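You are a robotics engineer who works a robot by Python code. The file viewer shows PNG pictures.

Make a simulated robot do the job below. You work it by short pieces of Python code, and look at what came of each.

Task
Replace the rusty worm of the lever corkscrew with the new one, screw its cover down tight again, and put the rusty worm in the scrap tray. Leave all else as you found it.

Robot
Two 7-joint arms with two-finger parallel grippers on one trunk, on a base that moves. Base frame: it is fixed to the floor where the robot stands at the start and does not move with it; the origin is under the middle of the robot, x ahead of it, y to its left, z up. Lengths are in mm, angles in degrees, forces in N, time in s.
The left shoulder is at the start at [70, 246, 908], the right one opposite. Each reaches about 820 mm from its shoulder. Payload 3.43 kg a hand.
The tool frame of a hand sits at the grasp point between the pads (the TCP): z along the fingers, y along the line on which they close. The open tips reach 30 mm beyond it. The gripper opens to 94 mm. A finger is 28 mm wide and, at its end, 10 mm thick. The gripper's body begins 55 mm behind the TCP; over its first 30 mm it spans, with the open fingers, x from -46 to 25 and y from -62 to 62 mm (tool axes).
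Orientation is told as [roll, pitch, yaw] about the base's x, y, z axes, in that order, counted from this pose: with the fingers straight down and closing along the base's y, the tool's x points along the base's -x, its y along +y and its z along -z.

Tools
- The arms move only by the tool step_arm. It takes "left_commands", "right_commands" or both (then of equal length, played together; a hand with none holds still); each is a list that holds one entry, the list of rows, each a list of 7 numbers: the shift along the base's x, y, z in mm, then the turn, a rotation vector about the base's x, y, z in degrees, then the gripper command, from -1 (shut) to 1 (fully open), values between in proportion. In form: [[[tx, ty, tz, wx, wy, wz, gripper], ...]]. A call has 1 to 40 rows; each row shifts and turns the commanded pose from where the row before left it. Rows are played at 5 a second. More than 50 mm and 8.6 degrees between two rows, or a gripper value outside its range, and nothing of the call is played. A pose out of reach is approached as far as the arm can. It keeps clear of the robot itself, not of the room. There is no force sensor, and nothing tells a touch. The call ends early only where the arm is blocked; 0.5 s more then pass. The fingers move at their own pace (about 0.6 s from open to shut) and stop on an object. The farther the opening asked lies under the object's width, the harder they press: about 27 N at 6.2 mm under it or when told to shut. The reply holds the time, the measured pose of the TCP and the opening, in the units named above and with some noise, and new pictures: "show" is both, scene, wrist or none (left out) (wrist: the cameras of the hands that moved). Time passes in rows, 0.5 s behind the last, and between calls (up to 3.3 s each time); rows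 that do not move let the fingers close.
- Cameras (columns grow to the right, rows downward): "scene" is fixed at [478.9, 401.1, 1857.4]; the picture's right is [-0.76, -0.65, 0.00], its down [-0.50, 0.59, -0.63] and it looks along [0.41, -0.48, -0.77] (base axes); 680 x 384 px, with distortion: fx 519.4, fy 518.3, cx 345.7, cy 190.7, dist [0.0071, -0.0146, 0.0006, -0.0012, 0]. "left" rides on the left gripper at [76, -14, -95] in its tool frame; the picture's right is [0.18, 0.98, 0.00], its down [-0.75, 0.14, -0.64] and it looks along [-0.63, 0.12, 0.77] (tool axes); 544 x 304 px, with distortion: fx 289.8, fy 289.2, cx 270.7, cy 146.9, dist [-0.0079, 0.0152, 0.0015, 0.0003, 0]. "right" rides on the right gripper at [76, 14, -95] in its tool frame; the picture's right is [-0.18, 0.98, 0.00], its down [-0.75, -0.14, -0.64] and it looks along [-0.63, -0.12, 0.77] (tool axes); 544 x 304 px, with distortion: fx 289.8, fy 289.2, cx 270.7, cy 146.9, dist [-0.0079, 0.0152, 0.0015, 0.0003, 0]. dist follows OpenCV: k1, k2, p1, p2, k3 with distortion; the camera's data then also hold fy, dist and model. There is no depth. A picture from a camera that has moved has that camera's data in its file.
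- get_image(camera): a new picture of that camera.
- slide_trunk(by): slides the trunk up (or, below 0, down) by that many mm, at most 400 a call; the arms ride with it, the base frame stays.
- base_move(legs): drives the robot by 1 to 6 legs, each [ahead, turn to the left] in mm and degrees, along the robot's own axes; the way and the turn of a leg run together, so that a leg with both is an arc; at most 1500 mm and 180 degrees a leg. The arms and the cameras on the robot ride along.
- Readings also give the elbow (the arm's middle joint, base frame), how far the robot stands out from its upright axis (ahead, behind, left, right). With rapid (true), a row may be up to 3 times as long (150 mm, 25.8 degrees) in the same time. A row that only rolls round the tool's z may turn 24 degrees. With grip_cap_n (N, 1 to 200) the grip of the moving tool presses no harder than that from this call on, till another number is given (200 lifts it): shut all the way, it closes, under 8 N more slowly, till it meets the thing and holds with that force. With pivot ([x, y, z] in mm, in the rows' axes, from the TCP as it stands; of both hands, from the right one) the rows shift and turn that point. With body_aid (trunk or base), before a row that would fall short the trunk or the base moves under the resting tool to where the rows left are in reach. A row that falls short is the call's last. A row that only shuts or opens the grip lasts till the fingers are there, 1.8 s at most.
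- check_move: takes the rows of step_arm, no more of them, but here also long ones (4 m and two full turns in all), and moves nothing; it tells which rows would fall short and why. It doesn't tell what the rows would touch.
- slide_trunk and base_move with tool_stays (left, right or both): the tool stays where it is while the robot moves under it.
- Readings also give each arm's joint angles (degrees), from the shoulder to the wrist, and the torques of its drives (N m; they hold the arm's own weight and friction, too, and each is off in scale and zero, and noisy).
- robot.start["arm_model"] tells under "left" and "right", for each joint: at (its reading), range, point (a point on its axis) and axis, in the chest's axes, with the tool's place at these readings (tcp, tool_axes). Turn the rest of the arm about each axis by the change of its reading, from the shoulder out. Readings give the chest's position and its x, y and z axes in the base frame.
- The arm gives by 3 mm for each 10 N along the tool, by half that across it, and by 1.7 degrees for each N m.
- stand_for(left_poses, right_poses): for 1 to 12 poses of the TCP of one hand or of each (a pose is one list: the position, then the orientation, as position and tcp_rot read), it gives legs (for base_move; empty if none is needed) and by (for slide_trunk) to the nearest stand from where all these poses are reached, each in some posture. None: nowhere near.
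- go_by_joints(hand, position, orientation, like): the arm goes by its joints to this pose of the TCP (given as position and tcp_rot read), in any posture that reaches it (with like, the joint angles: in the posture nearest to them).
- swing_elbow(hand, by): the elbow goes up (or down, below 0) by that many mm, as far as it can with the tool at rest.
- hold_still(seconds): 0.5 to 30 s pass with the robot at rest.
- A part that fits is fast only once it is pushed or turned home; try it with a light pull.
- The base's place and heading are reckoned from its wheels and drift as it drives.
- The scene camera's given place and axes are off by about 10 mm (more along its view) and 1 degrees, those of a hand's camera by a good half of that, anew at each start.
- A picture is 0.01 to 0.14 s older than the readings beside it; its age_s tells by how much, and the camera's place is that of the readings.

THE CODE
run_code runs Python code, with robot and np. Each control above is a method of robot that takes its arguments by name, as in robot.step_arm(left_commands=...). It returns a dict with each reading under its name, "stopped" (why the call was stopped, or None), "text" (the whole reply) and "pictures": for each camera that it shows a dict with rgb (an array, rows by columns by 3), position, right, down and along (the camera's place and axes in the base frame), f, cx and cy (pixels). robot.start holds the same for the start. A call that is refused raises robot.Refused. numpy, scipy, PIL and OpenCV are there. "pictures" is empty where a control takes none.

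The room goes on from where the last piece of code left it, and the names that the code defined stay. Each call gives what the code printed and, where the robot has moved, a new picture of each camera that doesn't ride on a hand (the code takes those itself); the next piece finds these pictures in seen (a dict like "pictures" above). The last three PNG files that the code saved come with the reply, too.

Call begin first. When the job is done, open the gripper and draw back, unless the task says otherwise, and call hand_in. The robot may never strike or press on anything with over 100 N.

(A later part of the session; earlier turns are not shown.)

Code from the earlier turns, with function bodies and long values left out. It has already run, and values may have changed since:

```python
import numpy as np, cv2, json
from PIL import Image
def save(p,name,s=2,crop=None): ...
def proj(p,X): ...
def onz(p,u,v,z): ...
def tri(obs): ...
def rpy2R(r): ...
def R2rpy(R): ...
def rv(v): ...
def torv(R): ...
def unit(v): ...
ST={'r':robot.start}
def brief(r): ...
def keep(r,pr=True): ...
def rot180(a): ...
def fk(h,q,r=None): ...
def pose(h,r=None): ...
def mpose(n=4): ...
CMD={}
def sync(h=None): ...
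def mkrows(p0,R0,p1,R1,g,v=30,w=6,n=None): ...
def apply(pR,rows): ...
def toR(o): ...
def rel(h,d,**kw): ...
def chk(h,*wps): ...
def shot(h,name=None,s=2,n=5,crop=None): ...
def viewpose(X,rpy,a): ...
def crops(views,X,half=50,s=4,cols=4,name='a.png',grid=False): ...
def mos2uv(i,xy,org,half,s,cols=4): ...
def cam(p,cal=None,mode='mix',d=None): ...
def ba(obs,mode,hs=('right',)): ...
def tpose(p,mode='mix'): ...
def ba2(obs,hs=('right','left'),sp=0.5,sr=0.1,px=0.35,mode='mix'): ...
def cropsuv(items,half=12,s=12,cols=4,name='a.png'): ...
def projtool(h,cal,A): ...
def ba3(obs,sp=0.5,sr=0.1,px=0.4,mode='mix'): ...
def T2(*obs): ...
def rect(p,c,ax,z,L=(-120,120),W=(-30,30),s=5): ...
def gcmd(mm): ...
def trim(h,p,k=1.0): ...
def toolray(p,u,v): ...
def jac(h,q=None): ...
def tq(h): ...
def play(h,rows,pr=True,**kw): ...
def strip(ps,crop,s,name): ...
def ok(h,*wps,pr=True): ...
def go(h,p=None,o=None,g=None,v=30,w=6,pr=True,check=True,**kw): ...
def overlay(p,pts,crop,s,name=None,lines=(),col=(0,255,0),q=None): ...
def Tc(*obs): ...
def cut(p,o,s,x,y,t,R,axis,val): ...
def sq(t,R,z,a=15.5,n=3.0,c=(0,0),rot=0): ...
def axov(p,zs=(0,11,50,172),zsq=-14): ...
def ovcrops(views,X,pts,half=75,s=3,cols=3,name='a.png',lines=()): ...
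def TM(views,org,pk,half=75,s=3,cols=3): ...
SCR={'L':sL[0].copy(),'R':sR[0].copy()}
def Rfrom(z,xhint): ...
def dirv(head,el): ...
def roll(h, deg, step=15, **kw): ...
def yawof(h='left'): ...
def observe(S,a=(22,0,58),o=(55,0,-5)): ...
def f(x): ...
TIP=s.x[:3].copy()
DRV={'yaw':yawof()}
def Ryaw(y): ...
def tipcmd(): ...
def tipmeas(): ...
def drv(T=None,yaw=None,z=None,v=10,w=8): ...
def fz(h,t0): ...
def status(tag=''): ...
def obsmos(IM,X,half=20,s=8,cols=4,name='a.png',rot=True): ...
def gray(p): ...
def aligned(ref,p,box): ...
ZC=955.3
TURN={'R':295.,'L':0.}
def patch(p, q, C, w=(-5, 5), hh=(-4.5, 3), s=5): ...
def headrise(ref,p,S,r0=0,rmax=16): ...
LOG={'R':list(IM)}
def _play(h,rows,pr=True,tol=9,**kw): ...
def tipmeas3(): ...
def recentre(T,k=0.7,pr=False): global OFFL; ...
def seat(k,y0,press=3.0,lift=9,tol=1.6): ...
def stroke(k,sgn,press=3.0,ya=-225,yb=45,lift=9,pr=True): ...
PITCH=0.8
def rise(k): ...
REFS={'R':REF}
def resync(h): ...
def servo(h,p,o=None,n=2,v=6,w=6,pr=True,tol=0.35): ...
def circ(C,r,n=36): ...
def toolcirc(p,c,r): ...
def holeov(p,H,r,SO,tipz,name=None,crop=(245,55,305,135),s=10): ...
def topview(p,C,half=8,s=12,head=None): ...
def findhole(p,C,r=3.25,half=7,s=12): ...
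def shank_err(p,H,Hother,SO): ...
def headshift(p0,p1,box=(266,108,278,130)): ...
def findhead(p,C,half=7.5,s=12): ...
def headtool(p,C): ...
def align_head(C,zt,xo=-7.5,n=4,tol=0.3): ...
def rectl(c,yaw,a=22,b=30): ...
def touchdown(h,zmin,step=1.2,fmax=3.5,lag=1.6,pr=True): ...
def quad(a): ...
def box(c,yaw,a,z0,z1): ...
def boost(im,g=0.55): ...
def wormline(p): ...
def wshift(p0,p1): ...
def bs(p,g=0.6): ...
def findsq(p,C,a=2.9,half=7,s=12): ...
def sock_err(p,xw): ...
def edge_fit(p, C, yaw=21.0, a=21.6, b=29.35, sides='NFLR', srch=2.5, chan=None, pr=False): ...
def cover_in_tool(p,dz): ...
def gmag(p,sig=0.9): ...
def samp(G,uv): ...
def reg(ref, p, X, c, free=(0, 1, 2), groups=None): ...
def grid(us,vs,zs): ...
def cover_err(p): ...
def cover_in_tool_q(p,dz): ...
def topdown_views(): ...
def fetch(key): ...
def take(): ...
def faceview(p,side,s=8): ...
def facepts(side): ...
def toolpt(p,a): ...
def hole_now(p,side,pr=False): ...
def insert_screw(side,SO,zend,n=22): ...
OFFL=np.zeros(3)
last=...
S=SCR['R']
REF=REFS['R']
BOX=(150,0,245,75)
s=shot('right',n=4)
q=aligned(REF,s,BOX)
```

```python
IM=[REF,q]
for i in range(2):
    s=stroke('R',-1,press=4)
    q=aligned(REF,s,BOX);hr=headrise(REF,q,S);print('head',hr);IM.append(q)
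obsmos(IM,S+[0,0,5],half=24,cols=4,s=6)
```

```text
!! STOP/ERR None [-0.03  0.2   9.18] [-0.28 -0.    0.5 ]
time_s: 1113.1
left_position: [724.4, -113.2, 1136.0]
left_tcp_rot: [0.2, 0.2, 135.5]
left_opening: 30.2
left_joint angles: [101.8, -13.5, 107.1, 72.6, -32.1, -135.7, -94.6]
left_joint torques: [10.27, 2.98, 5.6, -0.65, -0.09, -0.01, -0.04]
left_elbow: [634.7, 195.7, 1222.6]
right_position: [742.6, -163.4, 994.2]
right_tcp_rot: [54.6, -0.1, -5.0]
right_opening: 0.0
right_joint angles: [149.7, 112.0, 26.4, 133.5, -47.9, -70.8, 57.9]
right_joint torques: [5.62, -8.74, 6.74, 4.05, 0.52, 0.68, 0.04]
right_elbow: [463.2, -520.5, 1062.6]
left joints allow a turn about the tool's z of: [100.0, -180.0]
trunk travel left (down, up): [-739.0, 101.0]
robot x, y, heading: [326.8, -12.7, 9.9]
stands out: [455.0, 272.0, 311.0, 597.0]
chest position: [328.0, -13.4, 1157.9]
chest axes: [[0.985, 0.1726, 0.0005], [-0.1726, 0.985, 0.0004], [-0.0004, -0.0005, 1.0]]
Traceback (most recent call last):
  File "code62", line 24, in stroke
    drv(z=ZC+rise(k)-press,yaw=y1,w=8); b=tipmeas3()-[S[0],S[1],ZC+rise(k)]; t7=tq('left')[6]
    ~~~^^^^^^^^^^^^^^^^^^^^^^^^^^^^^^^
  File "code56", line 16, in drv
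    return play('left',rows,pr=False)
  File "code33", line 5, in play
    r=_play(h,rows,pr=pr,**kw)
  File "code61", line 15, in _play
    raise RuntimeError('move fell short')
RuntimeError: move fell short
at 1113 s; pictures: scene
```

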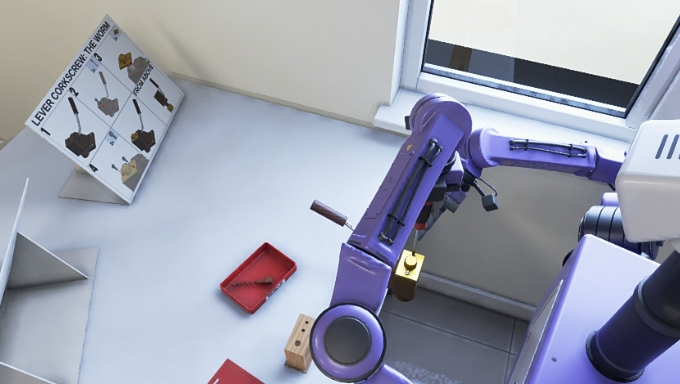

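```python
print(tipmeas3(), tipcmd(), OFFL)
s1=shot('right',n=4);q1=aligned(REF,s1,BOX)
status()
drv(z=ZC+3+9,v=2.5)
s=shot('right',n=4);q=aligned(REF,s,BOX);print(headrise(REF,q,S))
print(tipmeas3(), tipcmd(), OFFL)
obsmos([REF,IM[1],q1,q],S+[0,0,5],half=24,cols=4,s=6)
```

```text
[ 725.11 -115.76  957.77] [ 724.65 -115.5   953.7 ] [ 0.   -1.08  3.46]
 yaw -225 (0.5) cmdz 953.70 measz 958.24 rawz 959.4 dxy [ 0.15 -0.14] tq [10.27  2.98  5.6  -0.65 -0.09 -0.01 -0.04] Fz 7.6 op 30.2
(2.4, -0.1, 0.92)
[ 726.39 -113.69  967.25] [ 724.65 -115.5   967.3 ] [ 0.   -1.08  3.46]
at 1115 s; pictures: scene, a.png
```

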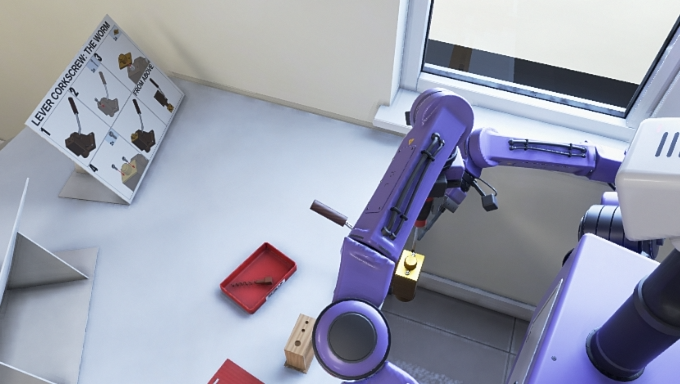

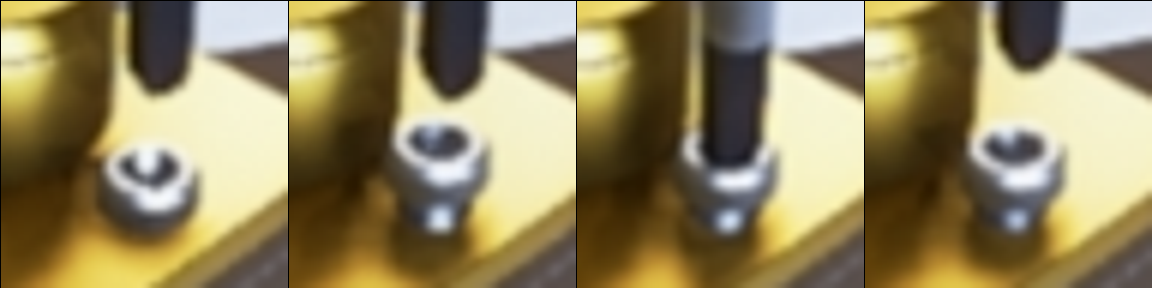

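```python
def fold():
    global OFFL
    CMD['left']=(CMD['left'][0]+OFFL,CMD['left'][1]);OFFL=np.zeros(3)
fold()
IM=[REF,q]
for i in range(3):
    s=stroke('R',-1,press=4);fold()
    q=aligned(REF,s,BOX);hr=headrise(REF,q,S);print('head',hr);IM.append(q)
obsmos(IM,S+[0,0,5],half=24,cols=5,s=5)
```

```text
R turn 810 start [ 0.02  0.41 -0.72] end [ 0.37 -0.41 -0.52] t7 -0.03 OFFL [0.21 0.79 1.43]
head (1.8, -0.1, 0.93)
R turn 540 start [-0.18  0.49  0.23] end [ 0.4  -0.3   0.27] t7 -0.07 OFFL [ 0.65 -0.2   0.41]
head (1.3, -0.1, 0.92)
R turn 270 start [-1.08  0.34 -0.23] end [ 0.26 -0.84 -0.58] t7 -0.06 OFFL [0.65 0.35 1.11]
head (0.7, -0.1, 0.94)
at 1173 s; pictures: scene, a.png
```

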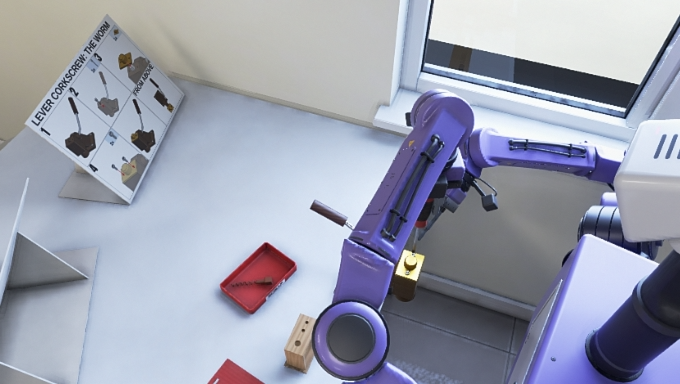

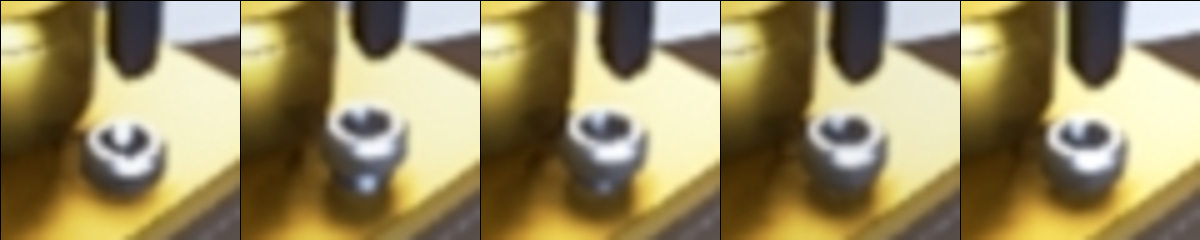

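```python
def fine(k,y0=45,y1=-225,step=22.5,press=4.5,tmax=0.45,do_seat=True):
    S=SCR[k]
    if do_seat:
        a=seat(k,y0,press,9);print('seat',a)
    y=DRV['yaw'];log=[]
    while y>y1+1e-6:
        y=max(y1,y-step);TURN[k]-=step
        drv(z=ZC+max(0,rise(k))-press,yaw=y,w=7.5)
        p=shot('left',n=1);t,R=tpose(p);tip=t+R@TIP
        ye=torv(R@CMD['left'][1].T)[2];t7=tq('left')[6]
        print('yaw %.1f turn %.0f lag %.2f t7 %.2f tip'%(y,TURN[k],ye,t7),tip-[S[0],S[1],ZC],'op',ST['r']['left_opening'])
        if abs(t7)>tmax or ye>2: print('resistance');break
fine('R')
s=shot('right',n=4);q=aligned(REF,s,BOX);print(headrise(REF,q,S));IM.append(q)
obsmos([REF,IM[-2],q],S+[0,0,5],half=24,cols=3,s=6)
```

```text
seat [-0.83  0.7  -0.15]
yaw 22.5 turn 248 lag 1.14 t7 -0.04 tip [-1.49  0.76 -0.05] op 30.2
yaw 0.0 turn 225 lag 1.20 t7 -0.07 tip [-0.87  0.91  0.35] op 30.2
yaw -22.5 turn 202 lag 1.16 t7 -0.05 tip [-0.17  1.26  0.17] op 30.2
yaw -45.0 turn 180 lag 0.87 t7 -0.05 tip [0.38 1.06 0.09] op 30.2
yaw -67.5 turn 158 lag 1.01 t7 -0.05 tip [0.77 0.94 0.26] op 30.2
yaw -90.0 turn 135 lag 1.16 t7 -0.05 tip [1.   0.96 0.22] op 30.2
yaw -112.5 turn 112 lag 0.90 t7 -0.06 tip [ 0.84  0.08 -0.1 ] op 30.2
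yaw -135.0 turn 90 lag 1.16 t7 -0.06 tip [1.08 0.44 0.49] op 30.2
yaw -157.5 turn 68 lag 1.11 t7 -0.06 tip [0.99 0.55 0.14] op 30.2
yaw -180.0 turn 45 lag 1.01 t7 -0.04 tip [ 0.89  0.01 -0.61] op 30.2
yaw -202.5 turn 22 lag 1.06 t7 -0.08 tip [ 0.33  0.49 -0.17] op 30.2
yaw -225.0 turn 0 lag 1.23 t7 -0.07 tip [ 0.23 -0.76 -0.27] op 30.2
(-0.5, 0.0, 0.7)
at 1197 s; pictures: scene, a.png
```

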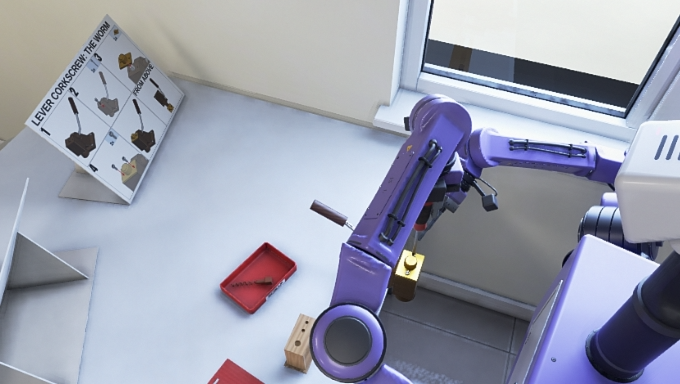

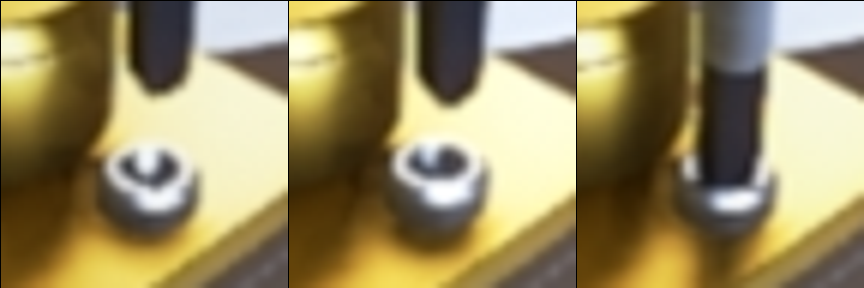

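```python
drv(z=ZC+9,v=2.5);recentre([S[0],S[1],ZC+9],0.6);fold()
s=shot('right',n=6);q=aligned(REF,s,BOX);print(headrise(REF,q,S));IM.append(q)
TURN['R']=0
fine('R',y1=-45,step=10,tmax=0.3)
s=shot('right',n=4);q2=aligned(REF,s,BOX)
obsmos([REF,q,q2],S+[0,0,5],half=24,cols=3,s=6)
```

```text
(0.0, -0.1, 0.92)
seat [-0.75 -0.13  0.3 ]
yaw 35.0 turn -10 lag 1.17 t7 -0.03 tip [-0.69 -0.5  -1.13] op 30.2
yaw 25.0 turn -20 lag 1.08 t7 -0.06 tip [-0.6   0.09 -0.58] op 30.2
yaw 15.0 turn -30 lag 0.98 t7 -0.07 tip [-0.19  0.19 -0.52] op 30.2
yaw 5.0 turn -40 lag 1.27 t7 -0.05 tip [ 0.01  0.74 -0.09] op 30.2
yaw -5.0 turn -50 lag 1.13 t7 -0.08 tip [-1.18  0.96 -0.37] op 30.2
yaw -15.0 turn -60 lag 1.21 t7 -0.07 tip [-1.15  0.88 -0.28] op 30.2
yaw -25.0 turn -70 lag 1.21 t7 -0.06 tip [-0.26  1.18 -0.44] op 30.2
yaw -35.0 turn -80 lag 1.01 t7 -0.07 tip [-0.54  1.11  0.04] op 30.2
yaw -45.0 turn -90 lag 1.12 t7 -0.04 tip [-0.25  1.41 -0.59] op 30.2
at 1216 s; pictures: scene, a.png
```

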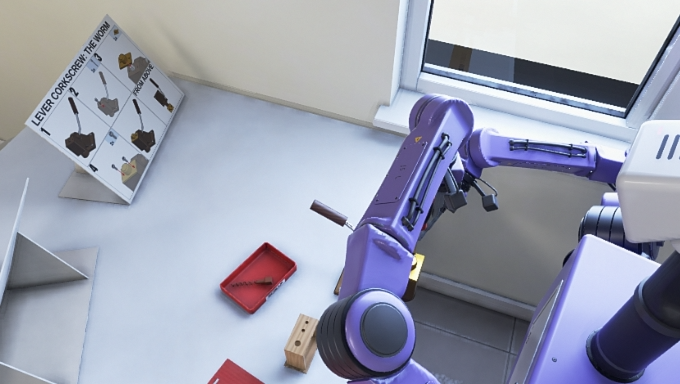

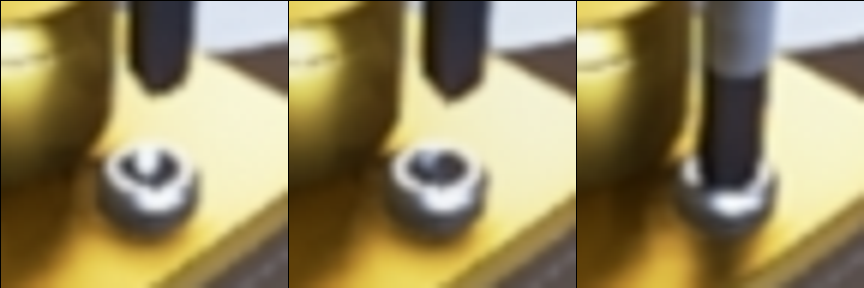

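```python
drv(z=ZC+9,v=2.5);recentre([S[0],S[1],ZC+9],0.6);fold()
s=shot('right',n=10);q3=aligned(REF,s,BOX);print(headrise(REF,q3,S))
obsmos([REF,q,q3],S+[0,0,1],half=14,cols=3,s=12)
```

```text
(-0.2, -0.2, 0.9)
at 1218 s; pictures: scene, a.png
```

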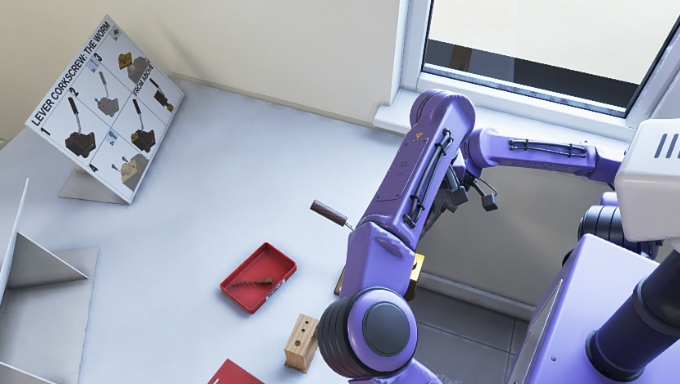

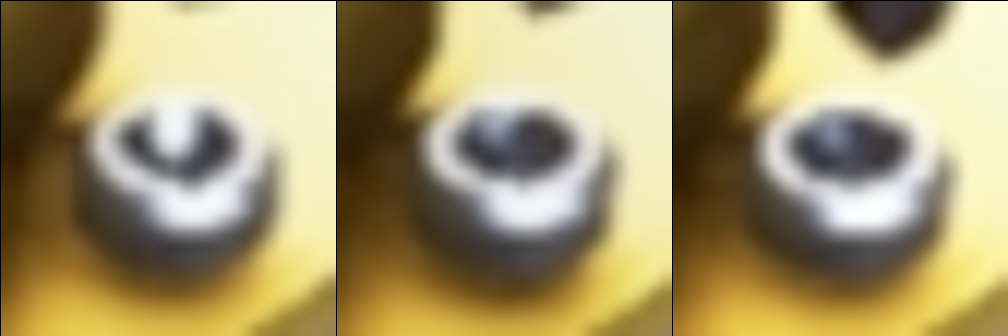

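```python
fine('R',y0=-45,y1=-90,step=7.5,tmax=0.3)
drv(z=ZC+9,v=2.5);recentre([S[0],S[1],ZC+9],0.6);fold()
s=shot('right',n=10);q4=aligned(REF,s,BOX);print(headrise(REF,q4,S))
obsmos([REF,q,q3,q4],S+[0,0,1],half=14,cols=4,s=10)
```

```text
seat [-0.26  1.24 -0.38]
yaw -52.5 turn -98 lag 1.14 t7 -0.05 tip [-0.56  1.79 -0.64] op 30.2
yaw -60.0 turn -105 lag 1.16 t7 -0.04 tip [ 0.2   0.99 -0.37] op 30.2
yaw -67.5 turn -112 lag 1.17 t7 -0.10 tip [ 0.7   0.88 -0.08] op 30.2
yaw -75.0 turn -120 lag 1.17 t7 -0.12 tip [0.96 0.76 0.05] op 30.2
yaw -82.5 turn -128 lag 1.19 t7 -0.09 tip [-0.04  0.73 -0.12] op 30.2
yaw -90.0 turn -135 lag 1.12 t7 -0.13 tip [-0.01  0.36  0.12] op 30.2
(-0.2, 0.0, 0.96)
at 1228 s; pictures: scene, a.png
```

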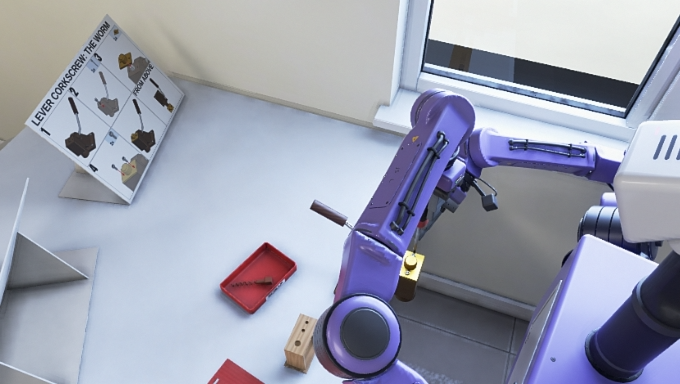

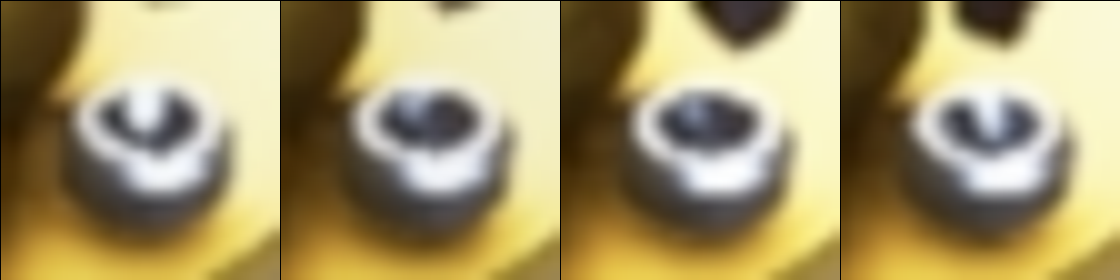

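```python
def tqavg(h,n=6):
    L=[]
    for i in range(n):
        r=robot.get_image(camera=h)
        if h+'_joint torques' in r: L.append(r[h+'_joint torques'])
    return np.mean(L,0) if L else None, np.std(L,0) if L else None
print(tqavg('left'))
```

```text
(None, None)
at 1228 s; pictures: none, as the robot has not moved
```

```python
def t7avg(n=3):
    L=[tq('left')[6]]
    for i in range(n):
        keep(robot.hold_still(seconds=0.5),pr=False);L.append(tq('left')[6])
    return np.array(L)
def fine(k,y0=45,y1=-225,step=22.5,press=4.5,tmax=0.45,do_seat=True,n=2):
    S=SCR[k]
    if do_seat:
        a=seat(k,y0,press,9);print('seat',a,'t7',t7avg(n))
    y=DRV['yaw'];log=[]
    while y>y1+1e-6:
        y=max(y1,y-step);TURN[k]-=step
        drv(z=ZC+max(0,rise(k))-press,yaw=y,w=7.5)
        t7=t7avg(n)
        p=shot('left',n=1);t,R=tpose(p);tip=t+R@TIP
        ye=torv(R@CMD['left'][1].T)[2]
        print('yaw %.1f turn %.0f lag %.2f t7 %.3f'%(y,TURN[k],ye,t7.mean()),t7,'tip',tip-[S[0],S[1],ZC],'op',ST['r']['left_opening'])
        if abs(t7.mean())>tmax or ye>2.2: print('resistance');break
TURN['R']=0
fine('R',y0=-90,y1=-135,step=7.5,tmax=0.3,press=5)
```

```text
seat [ 0.18  0.81 -0.51] t7 [-0.08 -0.09 -0.04]
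yaw -97.5 turn -8 lag 1.12 t7 -0.130 [-0.18 -0.12 -0.09] tip [ 0.9   1.25 -0.25] op 30.2
yaw -105.0 turn -15 lag 1.03 t7 -0.087 [-0.16 -0.04 -0.06] tip [ 0.66  0.58 -0.08] op 30.2
yaw -112.5 turn -22 lag 0.90 t7 -0.130 [-0.14 -0.14 -0.11] tip [0.74 0.79 0.08] op 30.2
yaw -120.0 turn -30 lag 0.96 t7 -0.147 [-0.22 -0.11 -0.11] tip [ 0.39  0.33 -0.77] op 30.2
yaw -127.5 turn -38 lag 1.03 t7 -0.093 [-0.1  -0.1  -0.08] tip [ 0.52  0.51 -0.53] op 30.2
yaw -135.0 turn -45 lag 1.10 t7 -0.150 [-0.19 -0.11 -0.15] tip [ 0.64  0.61 -0.6 ] op 30.2
at 1243 s; pictures: scene
```

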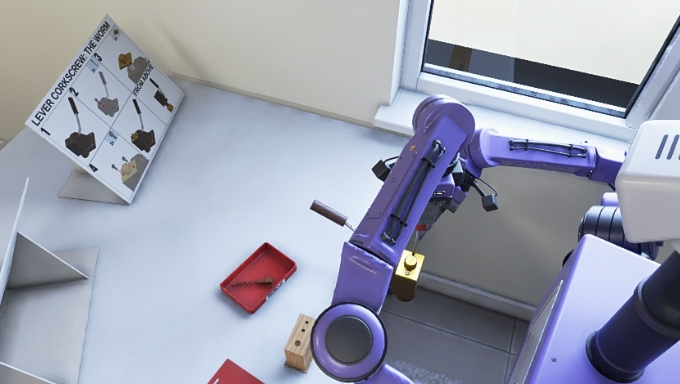

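```python
drv(z=ZC+9,v=2.5);recentre([S[0],S[1],ZC+9],0.6);fold()
s=shot('right',n=10);q5=aligned(REF,s,BOX);print(headrise(REF,q5,S))
obsmos([REF,q3,q4,q5],S+[0,0,1],half=14,cols=4,s=10)
```

```text
(-0.2, -0.2, 0.92)
at 1245 s; pictures: scene, a.png
```

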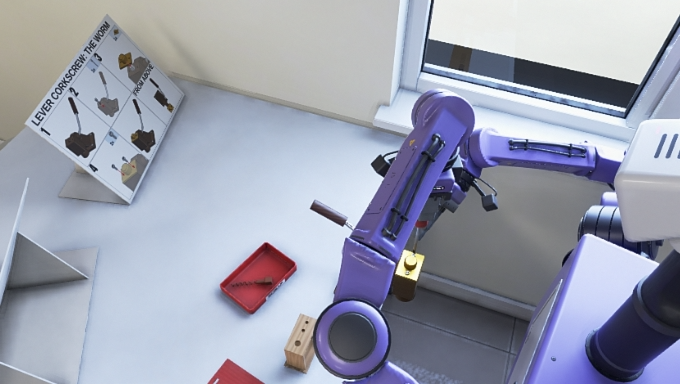

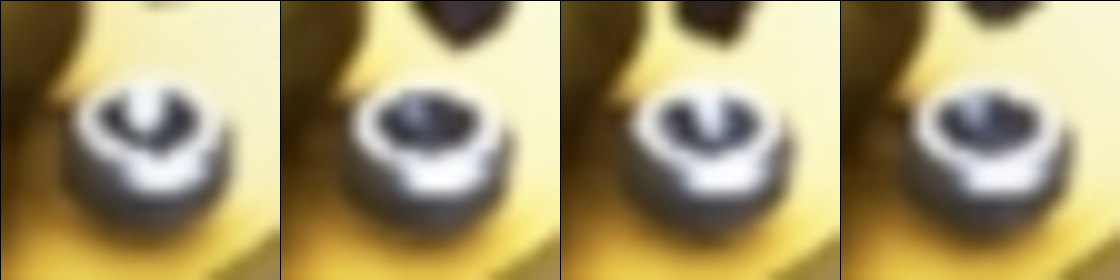

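```python
fine('R',y0=-135,y1=-180,step=7.5,tmax=0.4,press=5)
drv(z=ZC+9,v=2.5);recentre([S[0],S[1],ZC+9],0.6);fold()
s=shot('right',n=10);q6=aligned(REF,s,BOX);print(headrise(REF,q6,S))
obsmos([REF,q4,q5,q6],S+[0,0,1],half=14,cols=4,s=10)
```

```text
seat [0.54 0.09 0.04] t7 [-0.19 -0.13 -0.12]
yaw -142.5 turn -52 lag 1.08 t7 -0.150 [-0.24 -0.14 -0.07] tip [ 0.53  0.51 -0.58] op 30.2
yaw -150.0 turn -60 lag 1.16 t7 -0.197 [-0.28 -0.19 -0.12] tip [ 0.69 -0.28 -0.82] op 30.2
yaw -157.5 turn -68 lag 1.26 t7 -0.210 [-0.3  -0.19 -0.14] tip [ 0.28 -0.63 -0.8 ] op 30.2
yaw -165.0 turn -75 lag 1.45 t7 -0.187 [-0.29 -0.12 -0.15] tip [ 0.47 -0.23 -0.31] op 30.2
yaw -172.5 turn -82 lag 1.26 t7 -0.200 [-0.23 -0.2  -0.17] tip [ 0.49 -0.62 -0.58] op 30.2
yaw -180.0 turn -90 lag 1.22 t7 -0.203 [-0.26 -0.18 -0.17] tip [ 0.41  0.09 -1.15] op 30.2
(-0.3, 0.0, 0.97)
at 1262 s; pictures: scene, a.png
```

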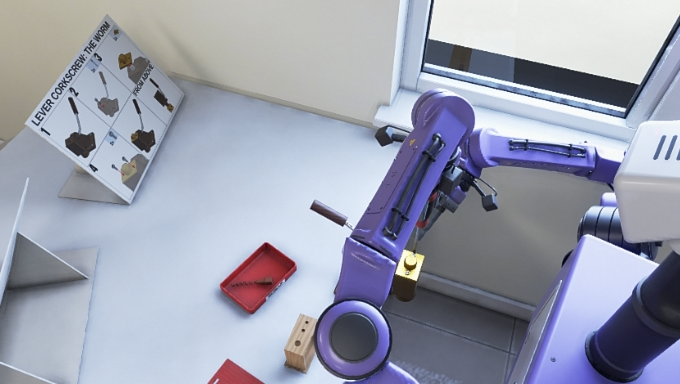

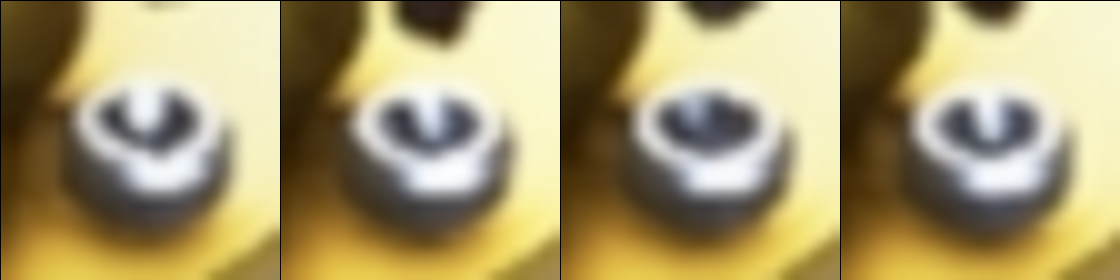

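```python
drv(z=985,v=6)
S=SCR['L'];REF=REFS['L'];BOX=(130,0,225,85)
s=servo('right',*tpose(REF))
drv([S[0],S[1],985],45,v=6,w=8.5)
e=recentre([S[0],S[1],975],0.7,pr=True)
e=recentre([S[0],S[1],ZC+9.6],0.7,pr=True);fold()
s=shot('right',n=8);qa=aligned(REF,s,BOX);print(qa['shift'],headrise(REF,qa,S))
obsmos([REF,qa],S+[0,0,5],half=24,cols=2)
```

```text
right at [ 722.23 -137.12 1002.71] err [ 0.18 -0.3  -0.13] [ 0.   -0.06 -0.14] op 0.0
   e [-0.15  1.01  0.99] OFFL [-0.11  0.71  0.69]
   e [-0.26 -0.93  0.54] OFFL [-0.29  0.06  1.07]
[-3.16  2.55] (0.4, -0.2, 0.86)
at 1274 s; pictures: scene, a.png
```

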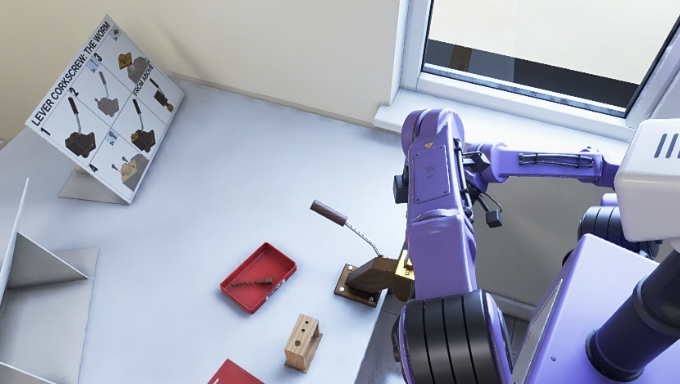

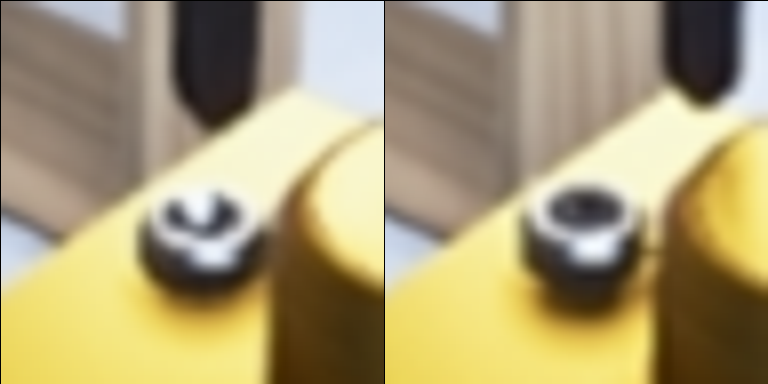

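```python
print(tipmeas3(),tipcmd(),S,OFFL, R2rpy(CMD['left'][1]), ST['r']['left_tcp_rot'], ST['r']['left_position'])
pl=shot('left',n=5)
print(R2rpy(tpose(pl)[1]))
a=np.vstack([REF['rgb'],s['rgb'],pl['rgb']])
Image.fromarray(a).resize((a.shape[1]*3//2,a.shape[0]*3//2),Image.LANCZOS).save('a.png')
```

```text
[709.72 -75.54 964.94] [709.16 -75.29 964.9 ] [709.16 -75.29 955.96] [0. 0. 0.] [ 0.  0. 45.] [0.1, 0.1, 45.7] [712.0, -75.6, 1141.6]
[ 0.14  0.11 45.69]
at 1274 s; pictures: a.png
```

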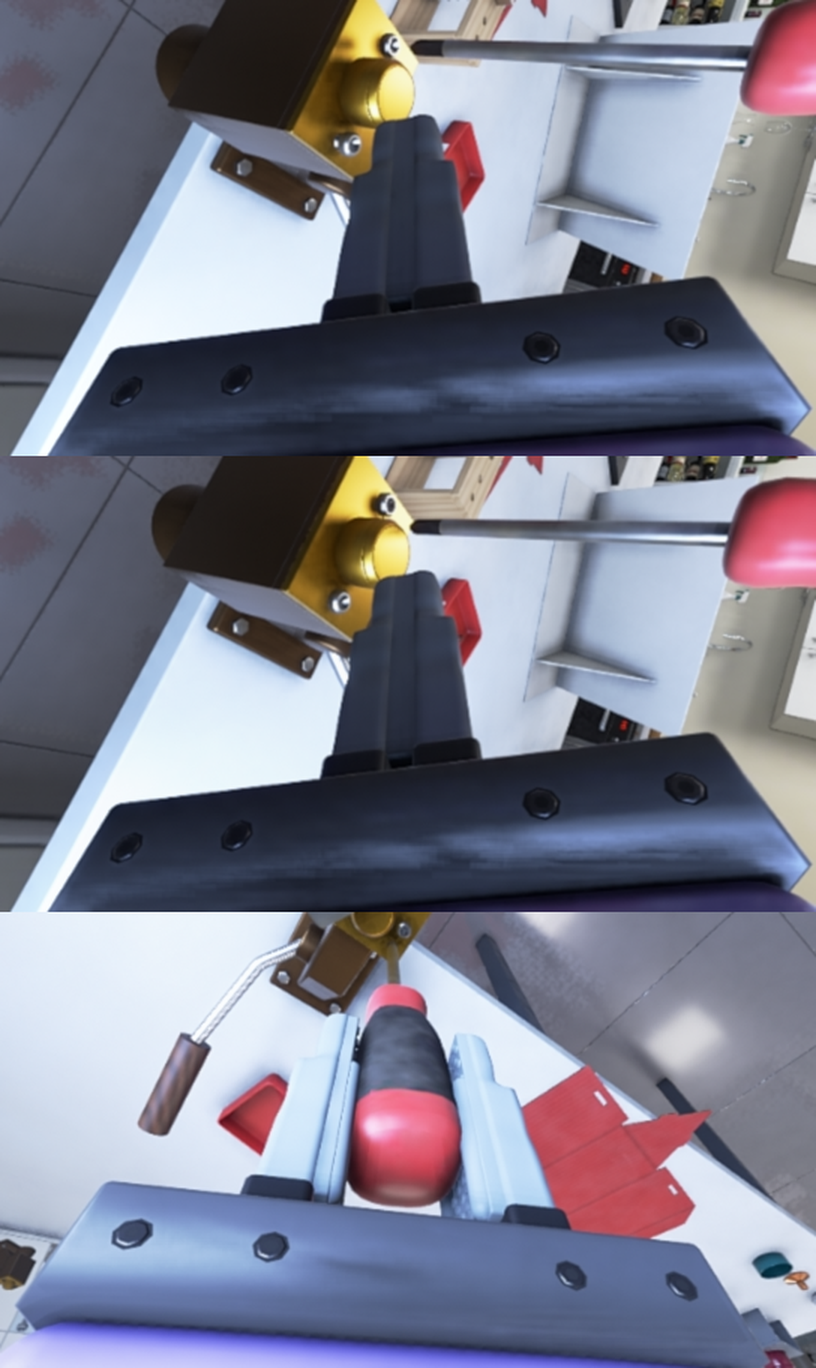

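```python
drv(z=980,v=3)
VW=[]
for y in [45,-45,-135,-225]:
    drv([S[0]-3,S[1]+8,980],y,w=8.5)
    pl=shot('left',n=4);pr_=shot('right',n=5);VW.append((pl,pr_))
tiles=[]
for pl,pr_ in VW:
    t,R=tpose(pl);pts=[t+R@TIP,t+R@(TIP*[.5,.5,1]-[0,0,100])]
    im=Image.fromarray(pr_['rgb'][0:110,260:544]).resize((284*4,110*4),Image.BICUBIC);a=np.array(im)
    for P in pts:
        u,v=proj(cam(pr_),P)[0];cv2.drawMarker(a,(int((u-260+.5)*4),int((v+.5)*4)),(0,255,0),cv2.MARKER_CROSS,14,1)
    tiles.append(a[:320])
Image.fromarray(np.vstack(tiles)).save('a.png')
```

```text
at 1285 s; pictures: scene, a.png
```

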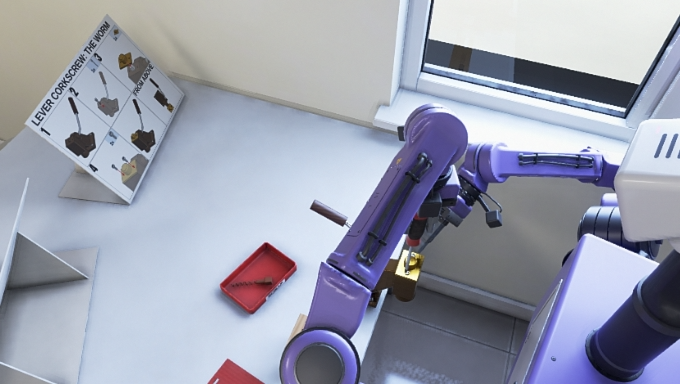

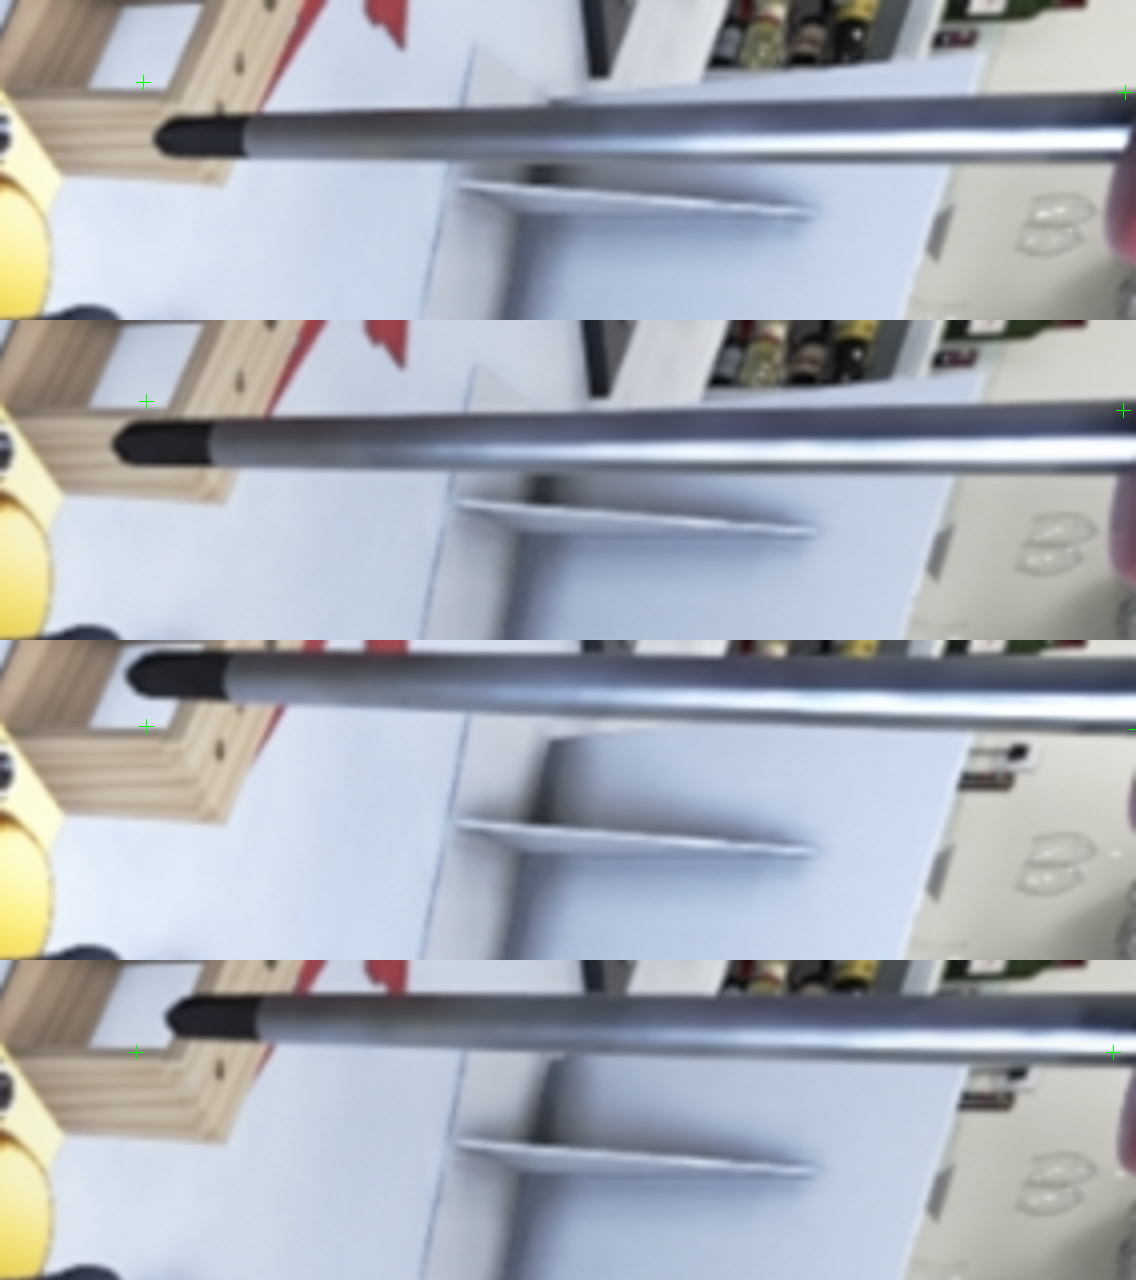

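```python
from scipy.optimize import least_squares
tp=np.array([(155,137),(113,124),(127,36),(166,58)])/4-0.5+[260,0]
sh=np.array([(1050,128),(1050,117.5),(1050,52),(1050,69.5)])/4-0.5+[260,0]
def resid(x):
    tip=x[:3];ax=np.array([x[3],x[4],1.]);ax/=np.linalg.norm(ax);d=x[5:8];out=[]
    for (pl,pr_),a,b in zip(VW,tp,sh):
        t,R=tpose(pl);c=cam(pr_);t=t+d
        u=proj(c,t+R@tip)[0];out+=list(u-a)
        L=proj(c,np.array([t+R@(tip-ax*s_) for s_ in (80,90,100,110)]))
        out.append(np.interp(b[0],L[:,0],L[:,1])-b[1])
    return np.array(out+list(d*0.5)+[(x[2]-176.6)*1.0])
sol=least_squares(resid,[0.88,.57,176.6,0,0,0,0,0]);print(sol.x,np.round(sol.fun,2))
print('tilt deg',np.degrees(sol.x[3:5]),'axis at tcp',sol.x[:2]-sol.x[3:5]*sol.x[2])
pl=VW[0][0];t,R=tpose(pl);tip=sol.x[:3];ax=np.array([*sol.x[3:5],1])
overlay(pl,[t+R@tip,t+R@TIP],(190,0,350,210),4,'a.png',lines=[[t+R@(tip-ax*s_) for s_ in (0,100,200)]])
```

```text
[ -5.39  -4.66 176.66  -0.03  -0.03   0.11  -0.16  -0.23] [ 0.53 -0.19  0.45  0.67 -0.5   0.27  0.07 -1.1   0.43 -1.24 -0.33  0.25  0.06 -0.08 -0.11  0.06]
tilt deg [-1.86 -1.57] axis at tcp [0.36 0.17]
at 1285 s; pictures: a.png
```

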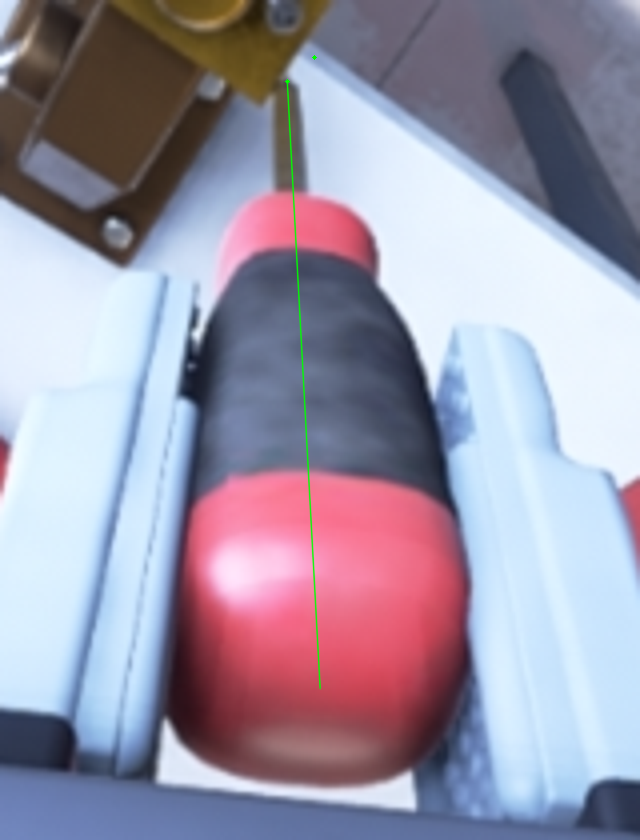

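```python
TIP_OLD=TIP.copy()
TIP=sol.x[:3].copy();TIP[2]=176.6
AX=np.array([*sol.x[3:5],1.]);AX/=np.linalg.norm(AX)
w_=np.cross(AX,[0,0,1.]);RC=rv(np.degrees(np.arcsin(np.linalg.norm(w_)))*w_/np.linalg.norm(w_));print(RC@AX)
def Ryaw(y): return rpy2R([0,0,y])@RC
drv(z=980,yaw=-222,w=3)
IM=[REF]
for y in [-225,-135,-45,45]:
    drv([S[0],S[1],972],y,w=8,v=4)
    recentre([S[0],S[1],ZC+9.6],0.7);recentre([S[0],S[1],ZC+9.6],0.5);fold()
    s=shot('right',n=4);q=aligned(REF,s,BOX);IM.append(q);print(y,tipmeas3()-[S[0],S[1],ZC],headrise(REF,q,S))
obsmos(IM,S+[0,0,5],half=24,cols=5,s=5)
```

```text
[-0. -0.  1.]
-225 [ 0.31 -0.84 10.5 ] (0.4, -0.2, 0.87)
-135 [ 1.17 -0.42  9.28] (0.4, -0.2, 0.86)
-45 [-0.25  0.4   9.77] (0.2, -0.2, 0.88)
45 [-0.73 -0.09  9.41] (0.3, -0.2, 0.9)
at 1300 s; pictures: scene, a.png
```

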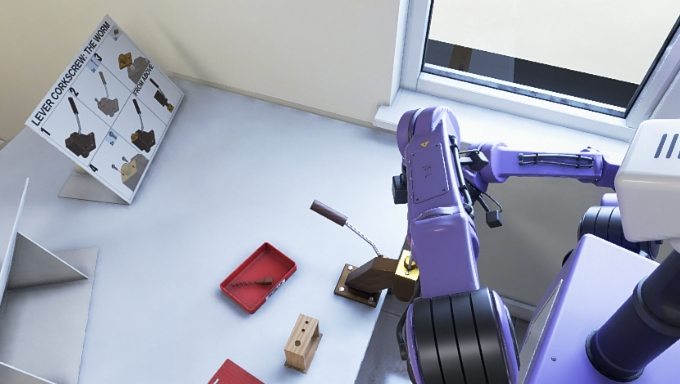

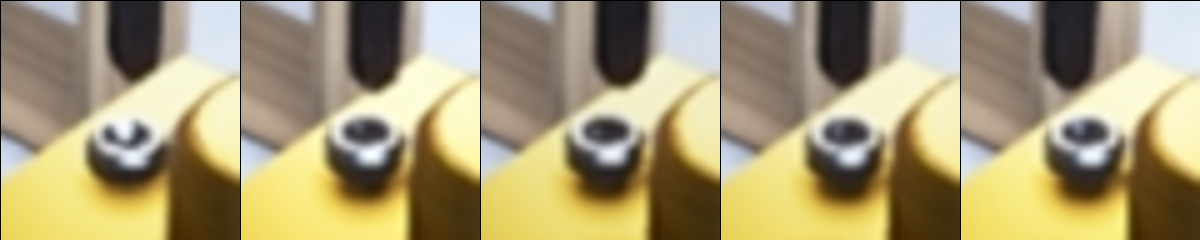

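```python
TURN['L']=250
fine('L',y0=45,y1=-225,step=22.5,tmax=0.22,press=4.5,n=0)
s1=shot('right',n=4);q1=aligned(REF,s1,BOX)
drv(z=ZC+9,v=2.5);recentre([S[0],S[1],ZC+9],0.6);fold()
s=shot('right',n=10);qb=aligned(REF,s,BOX);print(headrise(REF,qb,S))
obsmos([REF,qa,q1,qb],S+[0,0,4],half=20,cols=4,s=7)
```

```text
seat [ 1.43 -0.13 -0.52] t7 [0.05]
yaw 22.5 turn 228 lag 1.17 t7 -0.050 [-0.05] tip [ 1.24 -0.69  0.45] op 29.8
yaw 0.0 turn 205 lag 0.97 t7 -0.040 [-0.04] tip [ 0.94 -0.48 -0.58] op 29.8
yaw -22.5 turn 182 lag 1.09 t7 -0.070 [-0.07] tip [ 0.45 -0.33 -0.25] op 29.8
yaw -45.0 turn 160 lag 1.22 t7 -0.070 [-0.07] tip [ 0.41 -0.39  0.35] op 29.8
yaw -67.5 turn 138 lag 1.01 t7 -0.050 [-0.05] tip [-0.51 -0.68 -0.45] op 29.8
yaw -90.0 turn 115 lag 1.14 t7 -0.050 [-0.05] tip [-0.24 -0.09 -0.33] op 29.8
yaw -112.5 turn 92 lag 1.18 t7 -0.050 [-0.05] tip [-0.49  1.21 -0.75] op 29.8
yaw -135.0 turn 70 lag 1.12 t7 -0.040 [-0.04] tip [-0.32  1.45 -0.63] op 29.8
yaw -157.5 turn 48 lag 1.14 t7 -0.070 [-0.07] tip [ 0.11  1.32 -0.26] op 29.8
yaw -180.0 turn 25 lag 1.05 t7 -0.050 [-0.05] tip [ 0.4   2.17 -0.91] op 29.8
yaw -202.5 turn 2 lag 1.12 t7 -0.080 [-0.08] tip [ 0.88  1.59 -0.25] op 29.8
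yaw -225.0 turn -20 lag 1.14 t7 -0.060 [-0.06] tip [ 1.16  1.29 -0.35] op 29.8
(-0.1, -0.3, 0.92)
at 1318 s; pictures: scene, a.png
```

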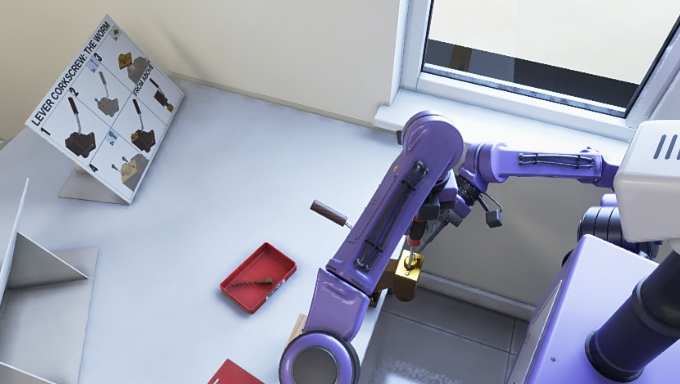

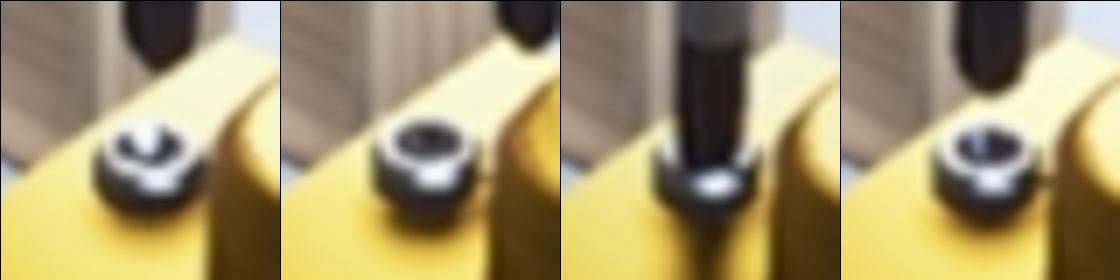

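```python
TURN['L']=0
fine('L',y0=45,y1=-225,step=7.5,tmax=0.255,press=5,n=0)
print(t7avg(2))
s1=shot('right',n=4);q1=aligned(REF,s1,BOX)
drv(z=ZC+9,v=2.5);recentre([S[0],S[1],ZC+9],0.6);fold()
s=shot('right',n=10);qc=aligned(REF,s,BOX);print(headrise(REF,qc,S))
obsmos([REF,qb,q1,qc],S+[0,0,4],half=20,cols=4,s=7)
```

```text
seat [ 1.47 -0.28 -0.66] t7 [-0.08]
yaw 37.5 turn -8 lag 1.17 t7 -0.050 [-0.05] tip [ 0.65 -0.96 -1.06] op 29.8
yaw 30.0 turn -15 lag 1.10 t7 -0.030 [-0.03] tip [ 1.84 -1.02 -0.59] op 29.8
yaw 22.5 turn -22 lag 1.09 t7 -0.030 [-0.03] tip [ 0.95 -0.91 -0.93] op 29.8
yaw 15.0 turn -30 lag 1.20 t7 -0.060 [-0.06] tip [ 1.12 -0.68 -0.95] op 29.8
yaw 7.5 turn -38 lag 1.16 t7 -0.050 [-0.05] tip [ 1.52 -0.77 -1.  ] op 29.8
yaw 0.0 turn -45 lag 1.22 t7 -0.040 [-0.04] tip [ 0.4  -0.4  -0.81] op 29.8
yaw -7.5 turn -52 lag 1.01 t7 -0.050 [-0.05] tip [ 0.31 -0.83 -1.1 ] op 29.8
yaw -15.0 turn -60 lag 1.45 t7 -0.030 [-0.03] tip [ 0.23 -1.11 -0.68] op 29.8
yaw -22.5 turn -68 lag 1.01 t7 -0.050 [-0.05] tip [-0.16 -1.59 -1.43] op 29.8
yaw -30.0 turn -75 lag 1.14 t7 -0.060 [-0.06] tip [-0.15 -0.48 -0.3 ] op 29.8
yaw -37.5 turn -82 lag 1.25 t7 -0.020 [-0.02] tip [-0.32 -0.9  -1.05] op 29.8
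yaw -45.0 turn -90 lag 0.96 t7 -0.060 [-0.06] tip [-0.4  -0.62 -1.08] op 29.8
yaw -52.5 turn -98 lag 0.98 t7 -0.080 [-0.08] tip [-0.41 -0.54 -0.97] op 29.8
yaw -60.0 turn -105 lag 0.98 t7 -0.060 [-0.06] tip [-0.77 -0.66 -1.08] op 29.8
yaw -67.5 turn -112 lag 1.16 t7 0.010 [0.01] tip [-0.42 -0.1  -1.29] op 29.8
yaw -75.0 turn -120 lag 1.24 t7 -0.120 [-0.12] tip [-0.88  0.17 -0.91] op 29.8
yaw -82.5 turn -128 lag 1.11 t7 -0.120 [-0.12] tip [-0.86  0.18 -0.83] op 29.8
yaw -90.0 turn -135 lag 1.18 t7 -0.140 [-0.14] tip [-1.03  0.47 -1.01] op 29.8
yaw -97.5 turn -142 lag 1.19 t7 -0.160 [-0.16] tip [-0.42  0.98 -0.91] op 29.8
yaw -105.0 turn -150 lag 1.53 t7 -0.140 [-0.14] tip [-0.76  0.9  -1.13] op 29.8
yaw -112.5 turn -158 lag 1.43 t7 -0.150 [-0.15] tip [-1.48  1.32 -0.75] op 29.8
yaw -120.0 turn -165 lag 1.51 t7 -0.180 [-0.18] tip [-0.9   1.96 -0.78] op 29.8
yaw -127.5 turn -172 lag 1.32 t7 -0.210 [-0.21] tip [-0.79  1.55 -1.23] op 29.8
yaw -135.0 turn -180 lag 1.38 t7 -0.260 [-0.26] tip [-1.13  1.6  -0.6 ] op 29.8
resistance
[-0.26 -0.12 -0.09]
(-0.3, -0.3, 0.92)
at 1347 s; pictures: scene, a.png
```

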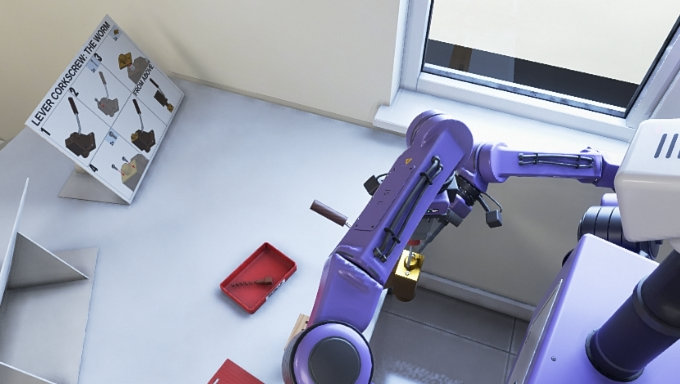

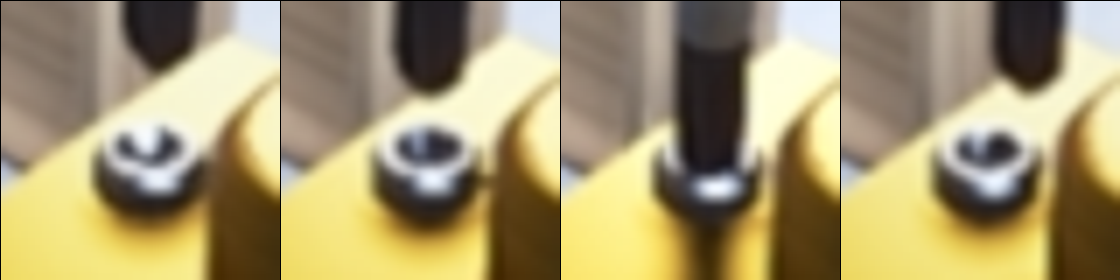

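```python
fine('L',y0=-135,y1=-225,step=7.5,tmax=0.5,press=5,n=0)
print(t7avg(2))
s1=shot('right',n=4);q1=aligned(REF,s1,BOX)
drv(z=ZC+9,v=2.5);recentre([S[0],S[1],ZC+9],0.6);fold()
s=shot('right',n=10);qd=aligned(REF,s,BOX);print(headrise(REF,qd,S))
obsmos([REF,qc,q1,qd],S+[0,0,4],half=20,cols=4,s=7)
```

```text
seat [-0.84  0.75 -0.14] t7 [0.]
yaw -142.5 turn -188 lag 1.53 t7 -0.270 [-0.27] tip [-0.71  1.3  -0.2 ] op 29.8
yaw -150.0 turn -195 lag 1.34 t7 -0.300 [-0.3] tip [-0.06  1.6  -0.89] op 29.8
yaw -157.5 turn -202 lag 1.57 t7 -0.270 [-0.27] tip [-0.81  2.16 -0.74] op 29.8
yaw -165.0 turn -210 lag 1.46 t7 -0.320 [-0.32] tip [-0.21  2.22 -0.89] op 29.8
yaw -172.5 turn -218 lag 1.93 t7 -0.320 [-0.32] tip [ 0.38  2.8  -0.71] op 29.8
yaw -180.0 turn -225 lag 1.59 t7 -0.360 [-0.36] tip [ 0.8   2.21 -1.81] op 29.8
yaw -187.5 turn -232 lag 1.54 t7 -0.180 [-0.18] tip [ 0.69  2.3  -1.3 ] op 29.8
yaw -195.0 turn -240 lag 1.62 t7 -0.350 [-0.35] tip [ 1.12  2.22 -0.81] op 29.8
yaw -202.5 turn -248 lag 1.60 t7 -0.430 [-0.43] tip [ 0.9   2.47 -0.39] op 29.8
yaw -210.0 turn -255 lag 1.67 t7 -0.340 [-0.34] tip [ 1.37  2.26 -1.  ] op 29.8
yaw -217.5 turn -262 lag 1.82 t7 -0.420 [-0.42] tip [ 1.84  2.24 -0.9 ] op 29.8
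yaw -225.0 turn -270 lag 1.78 t7 -0.440 [-0.44] tip [ 1.97  1.74 -1.11] op 29.8
[-0.44 -0.35 -0.25]
(-0.5, -0.2, 0.94)
at 1360 s; pictures: scene, a.png
```

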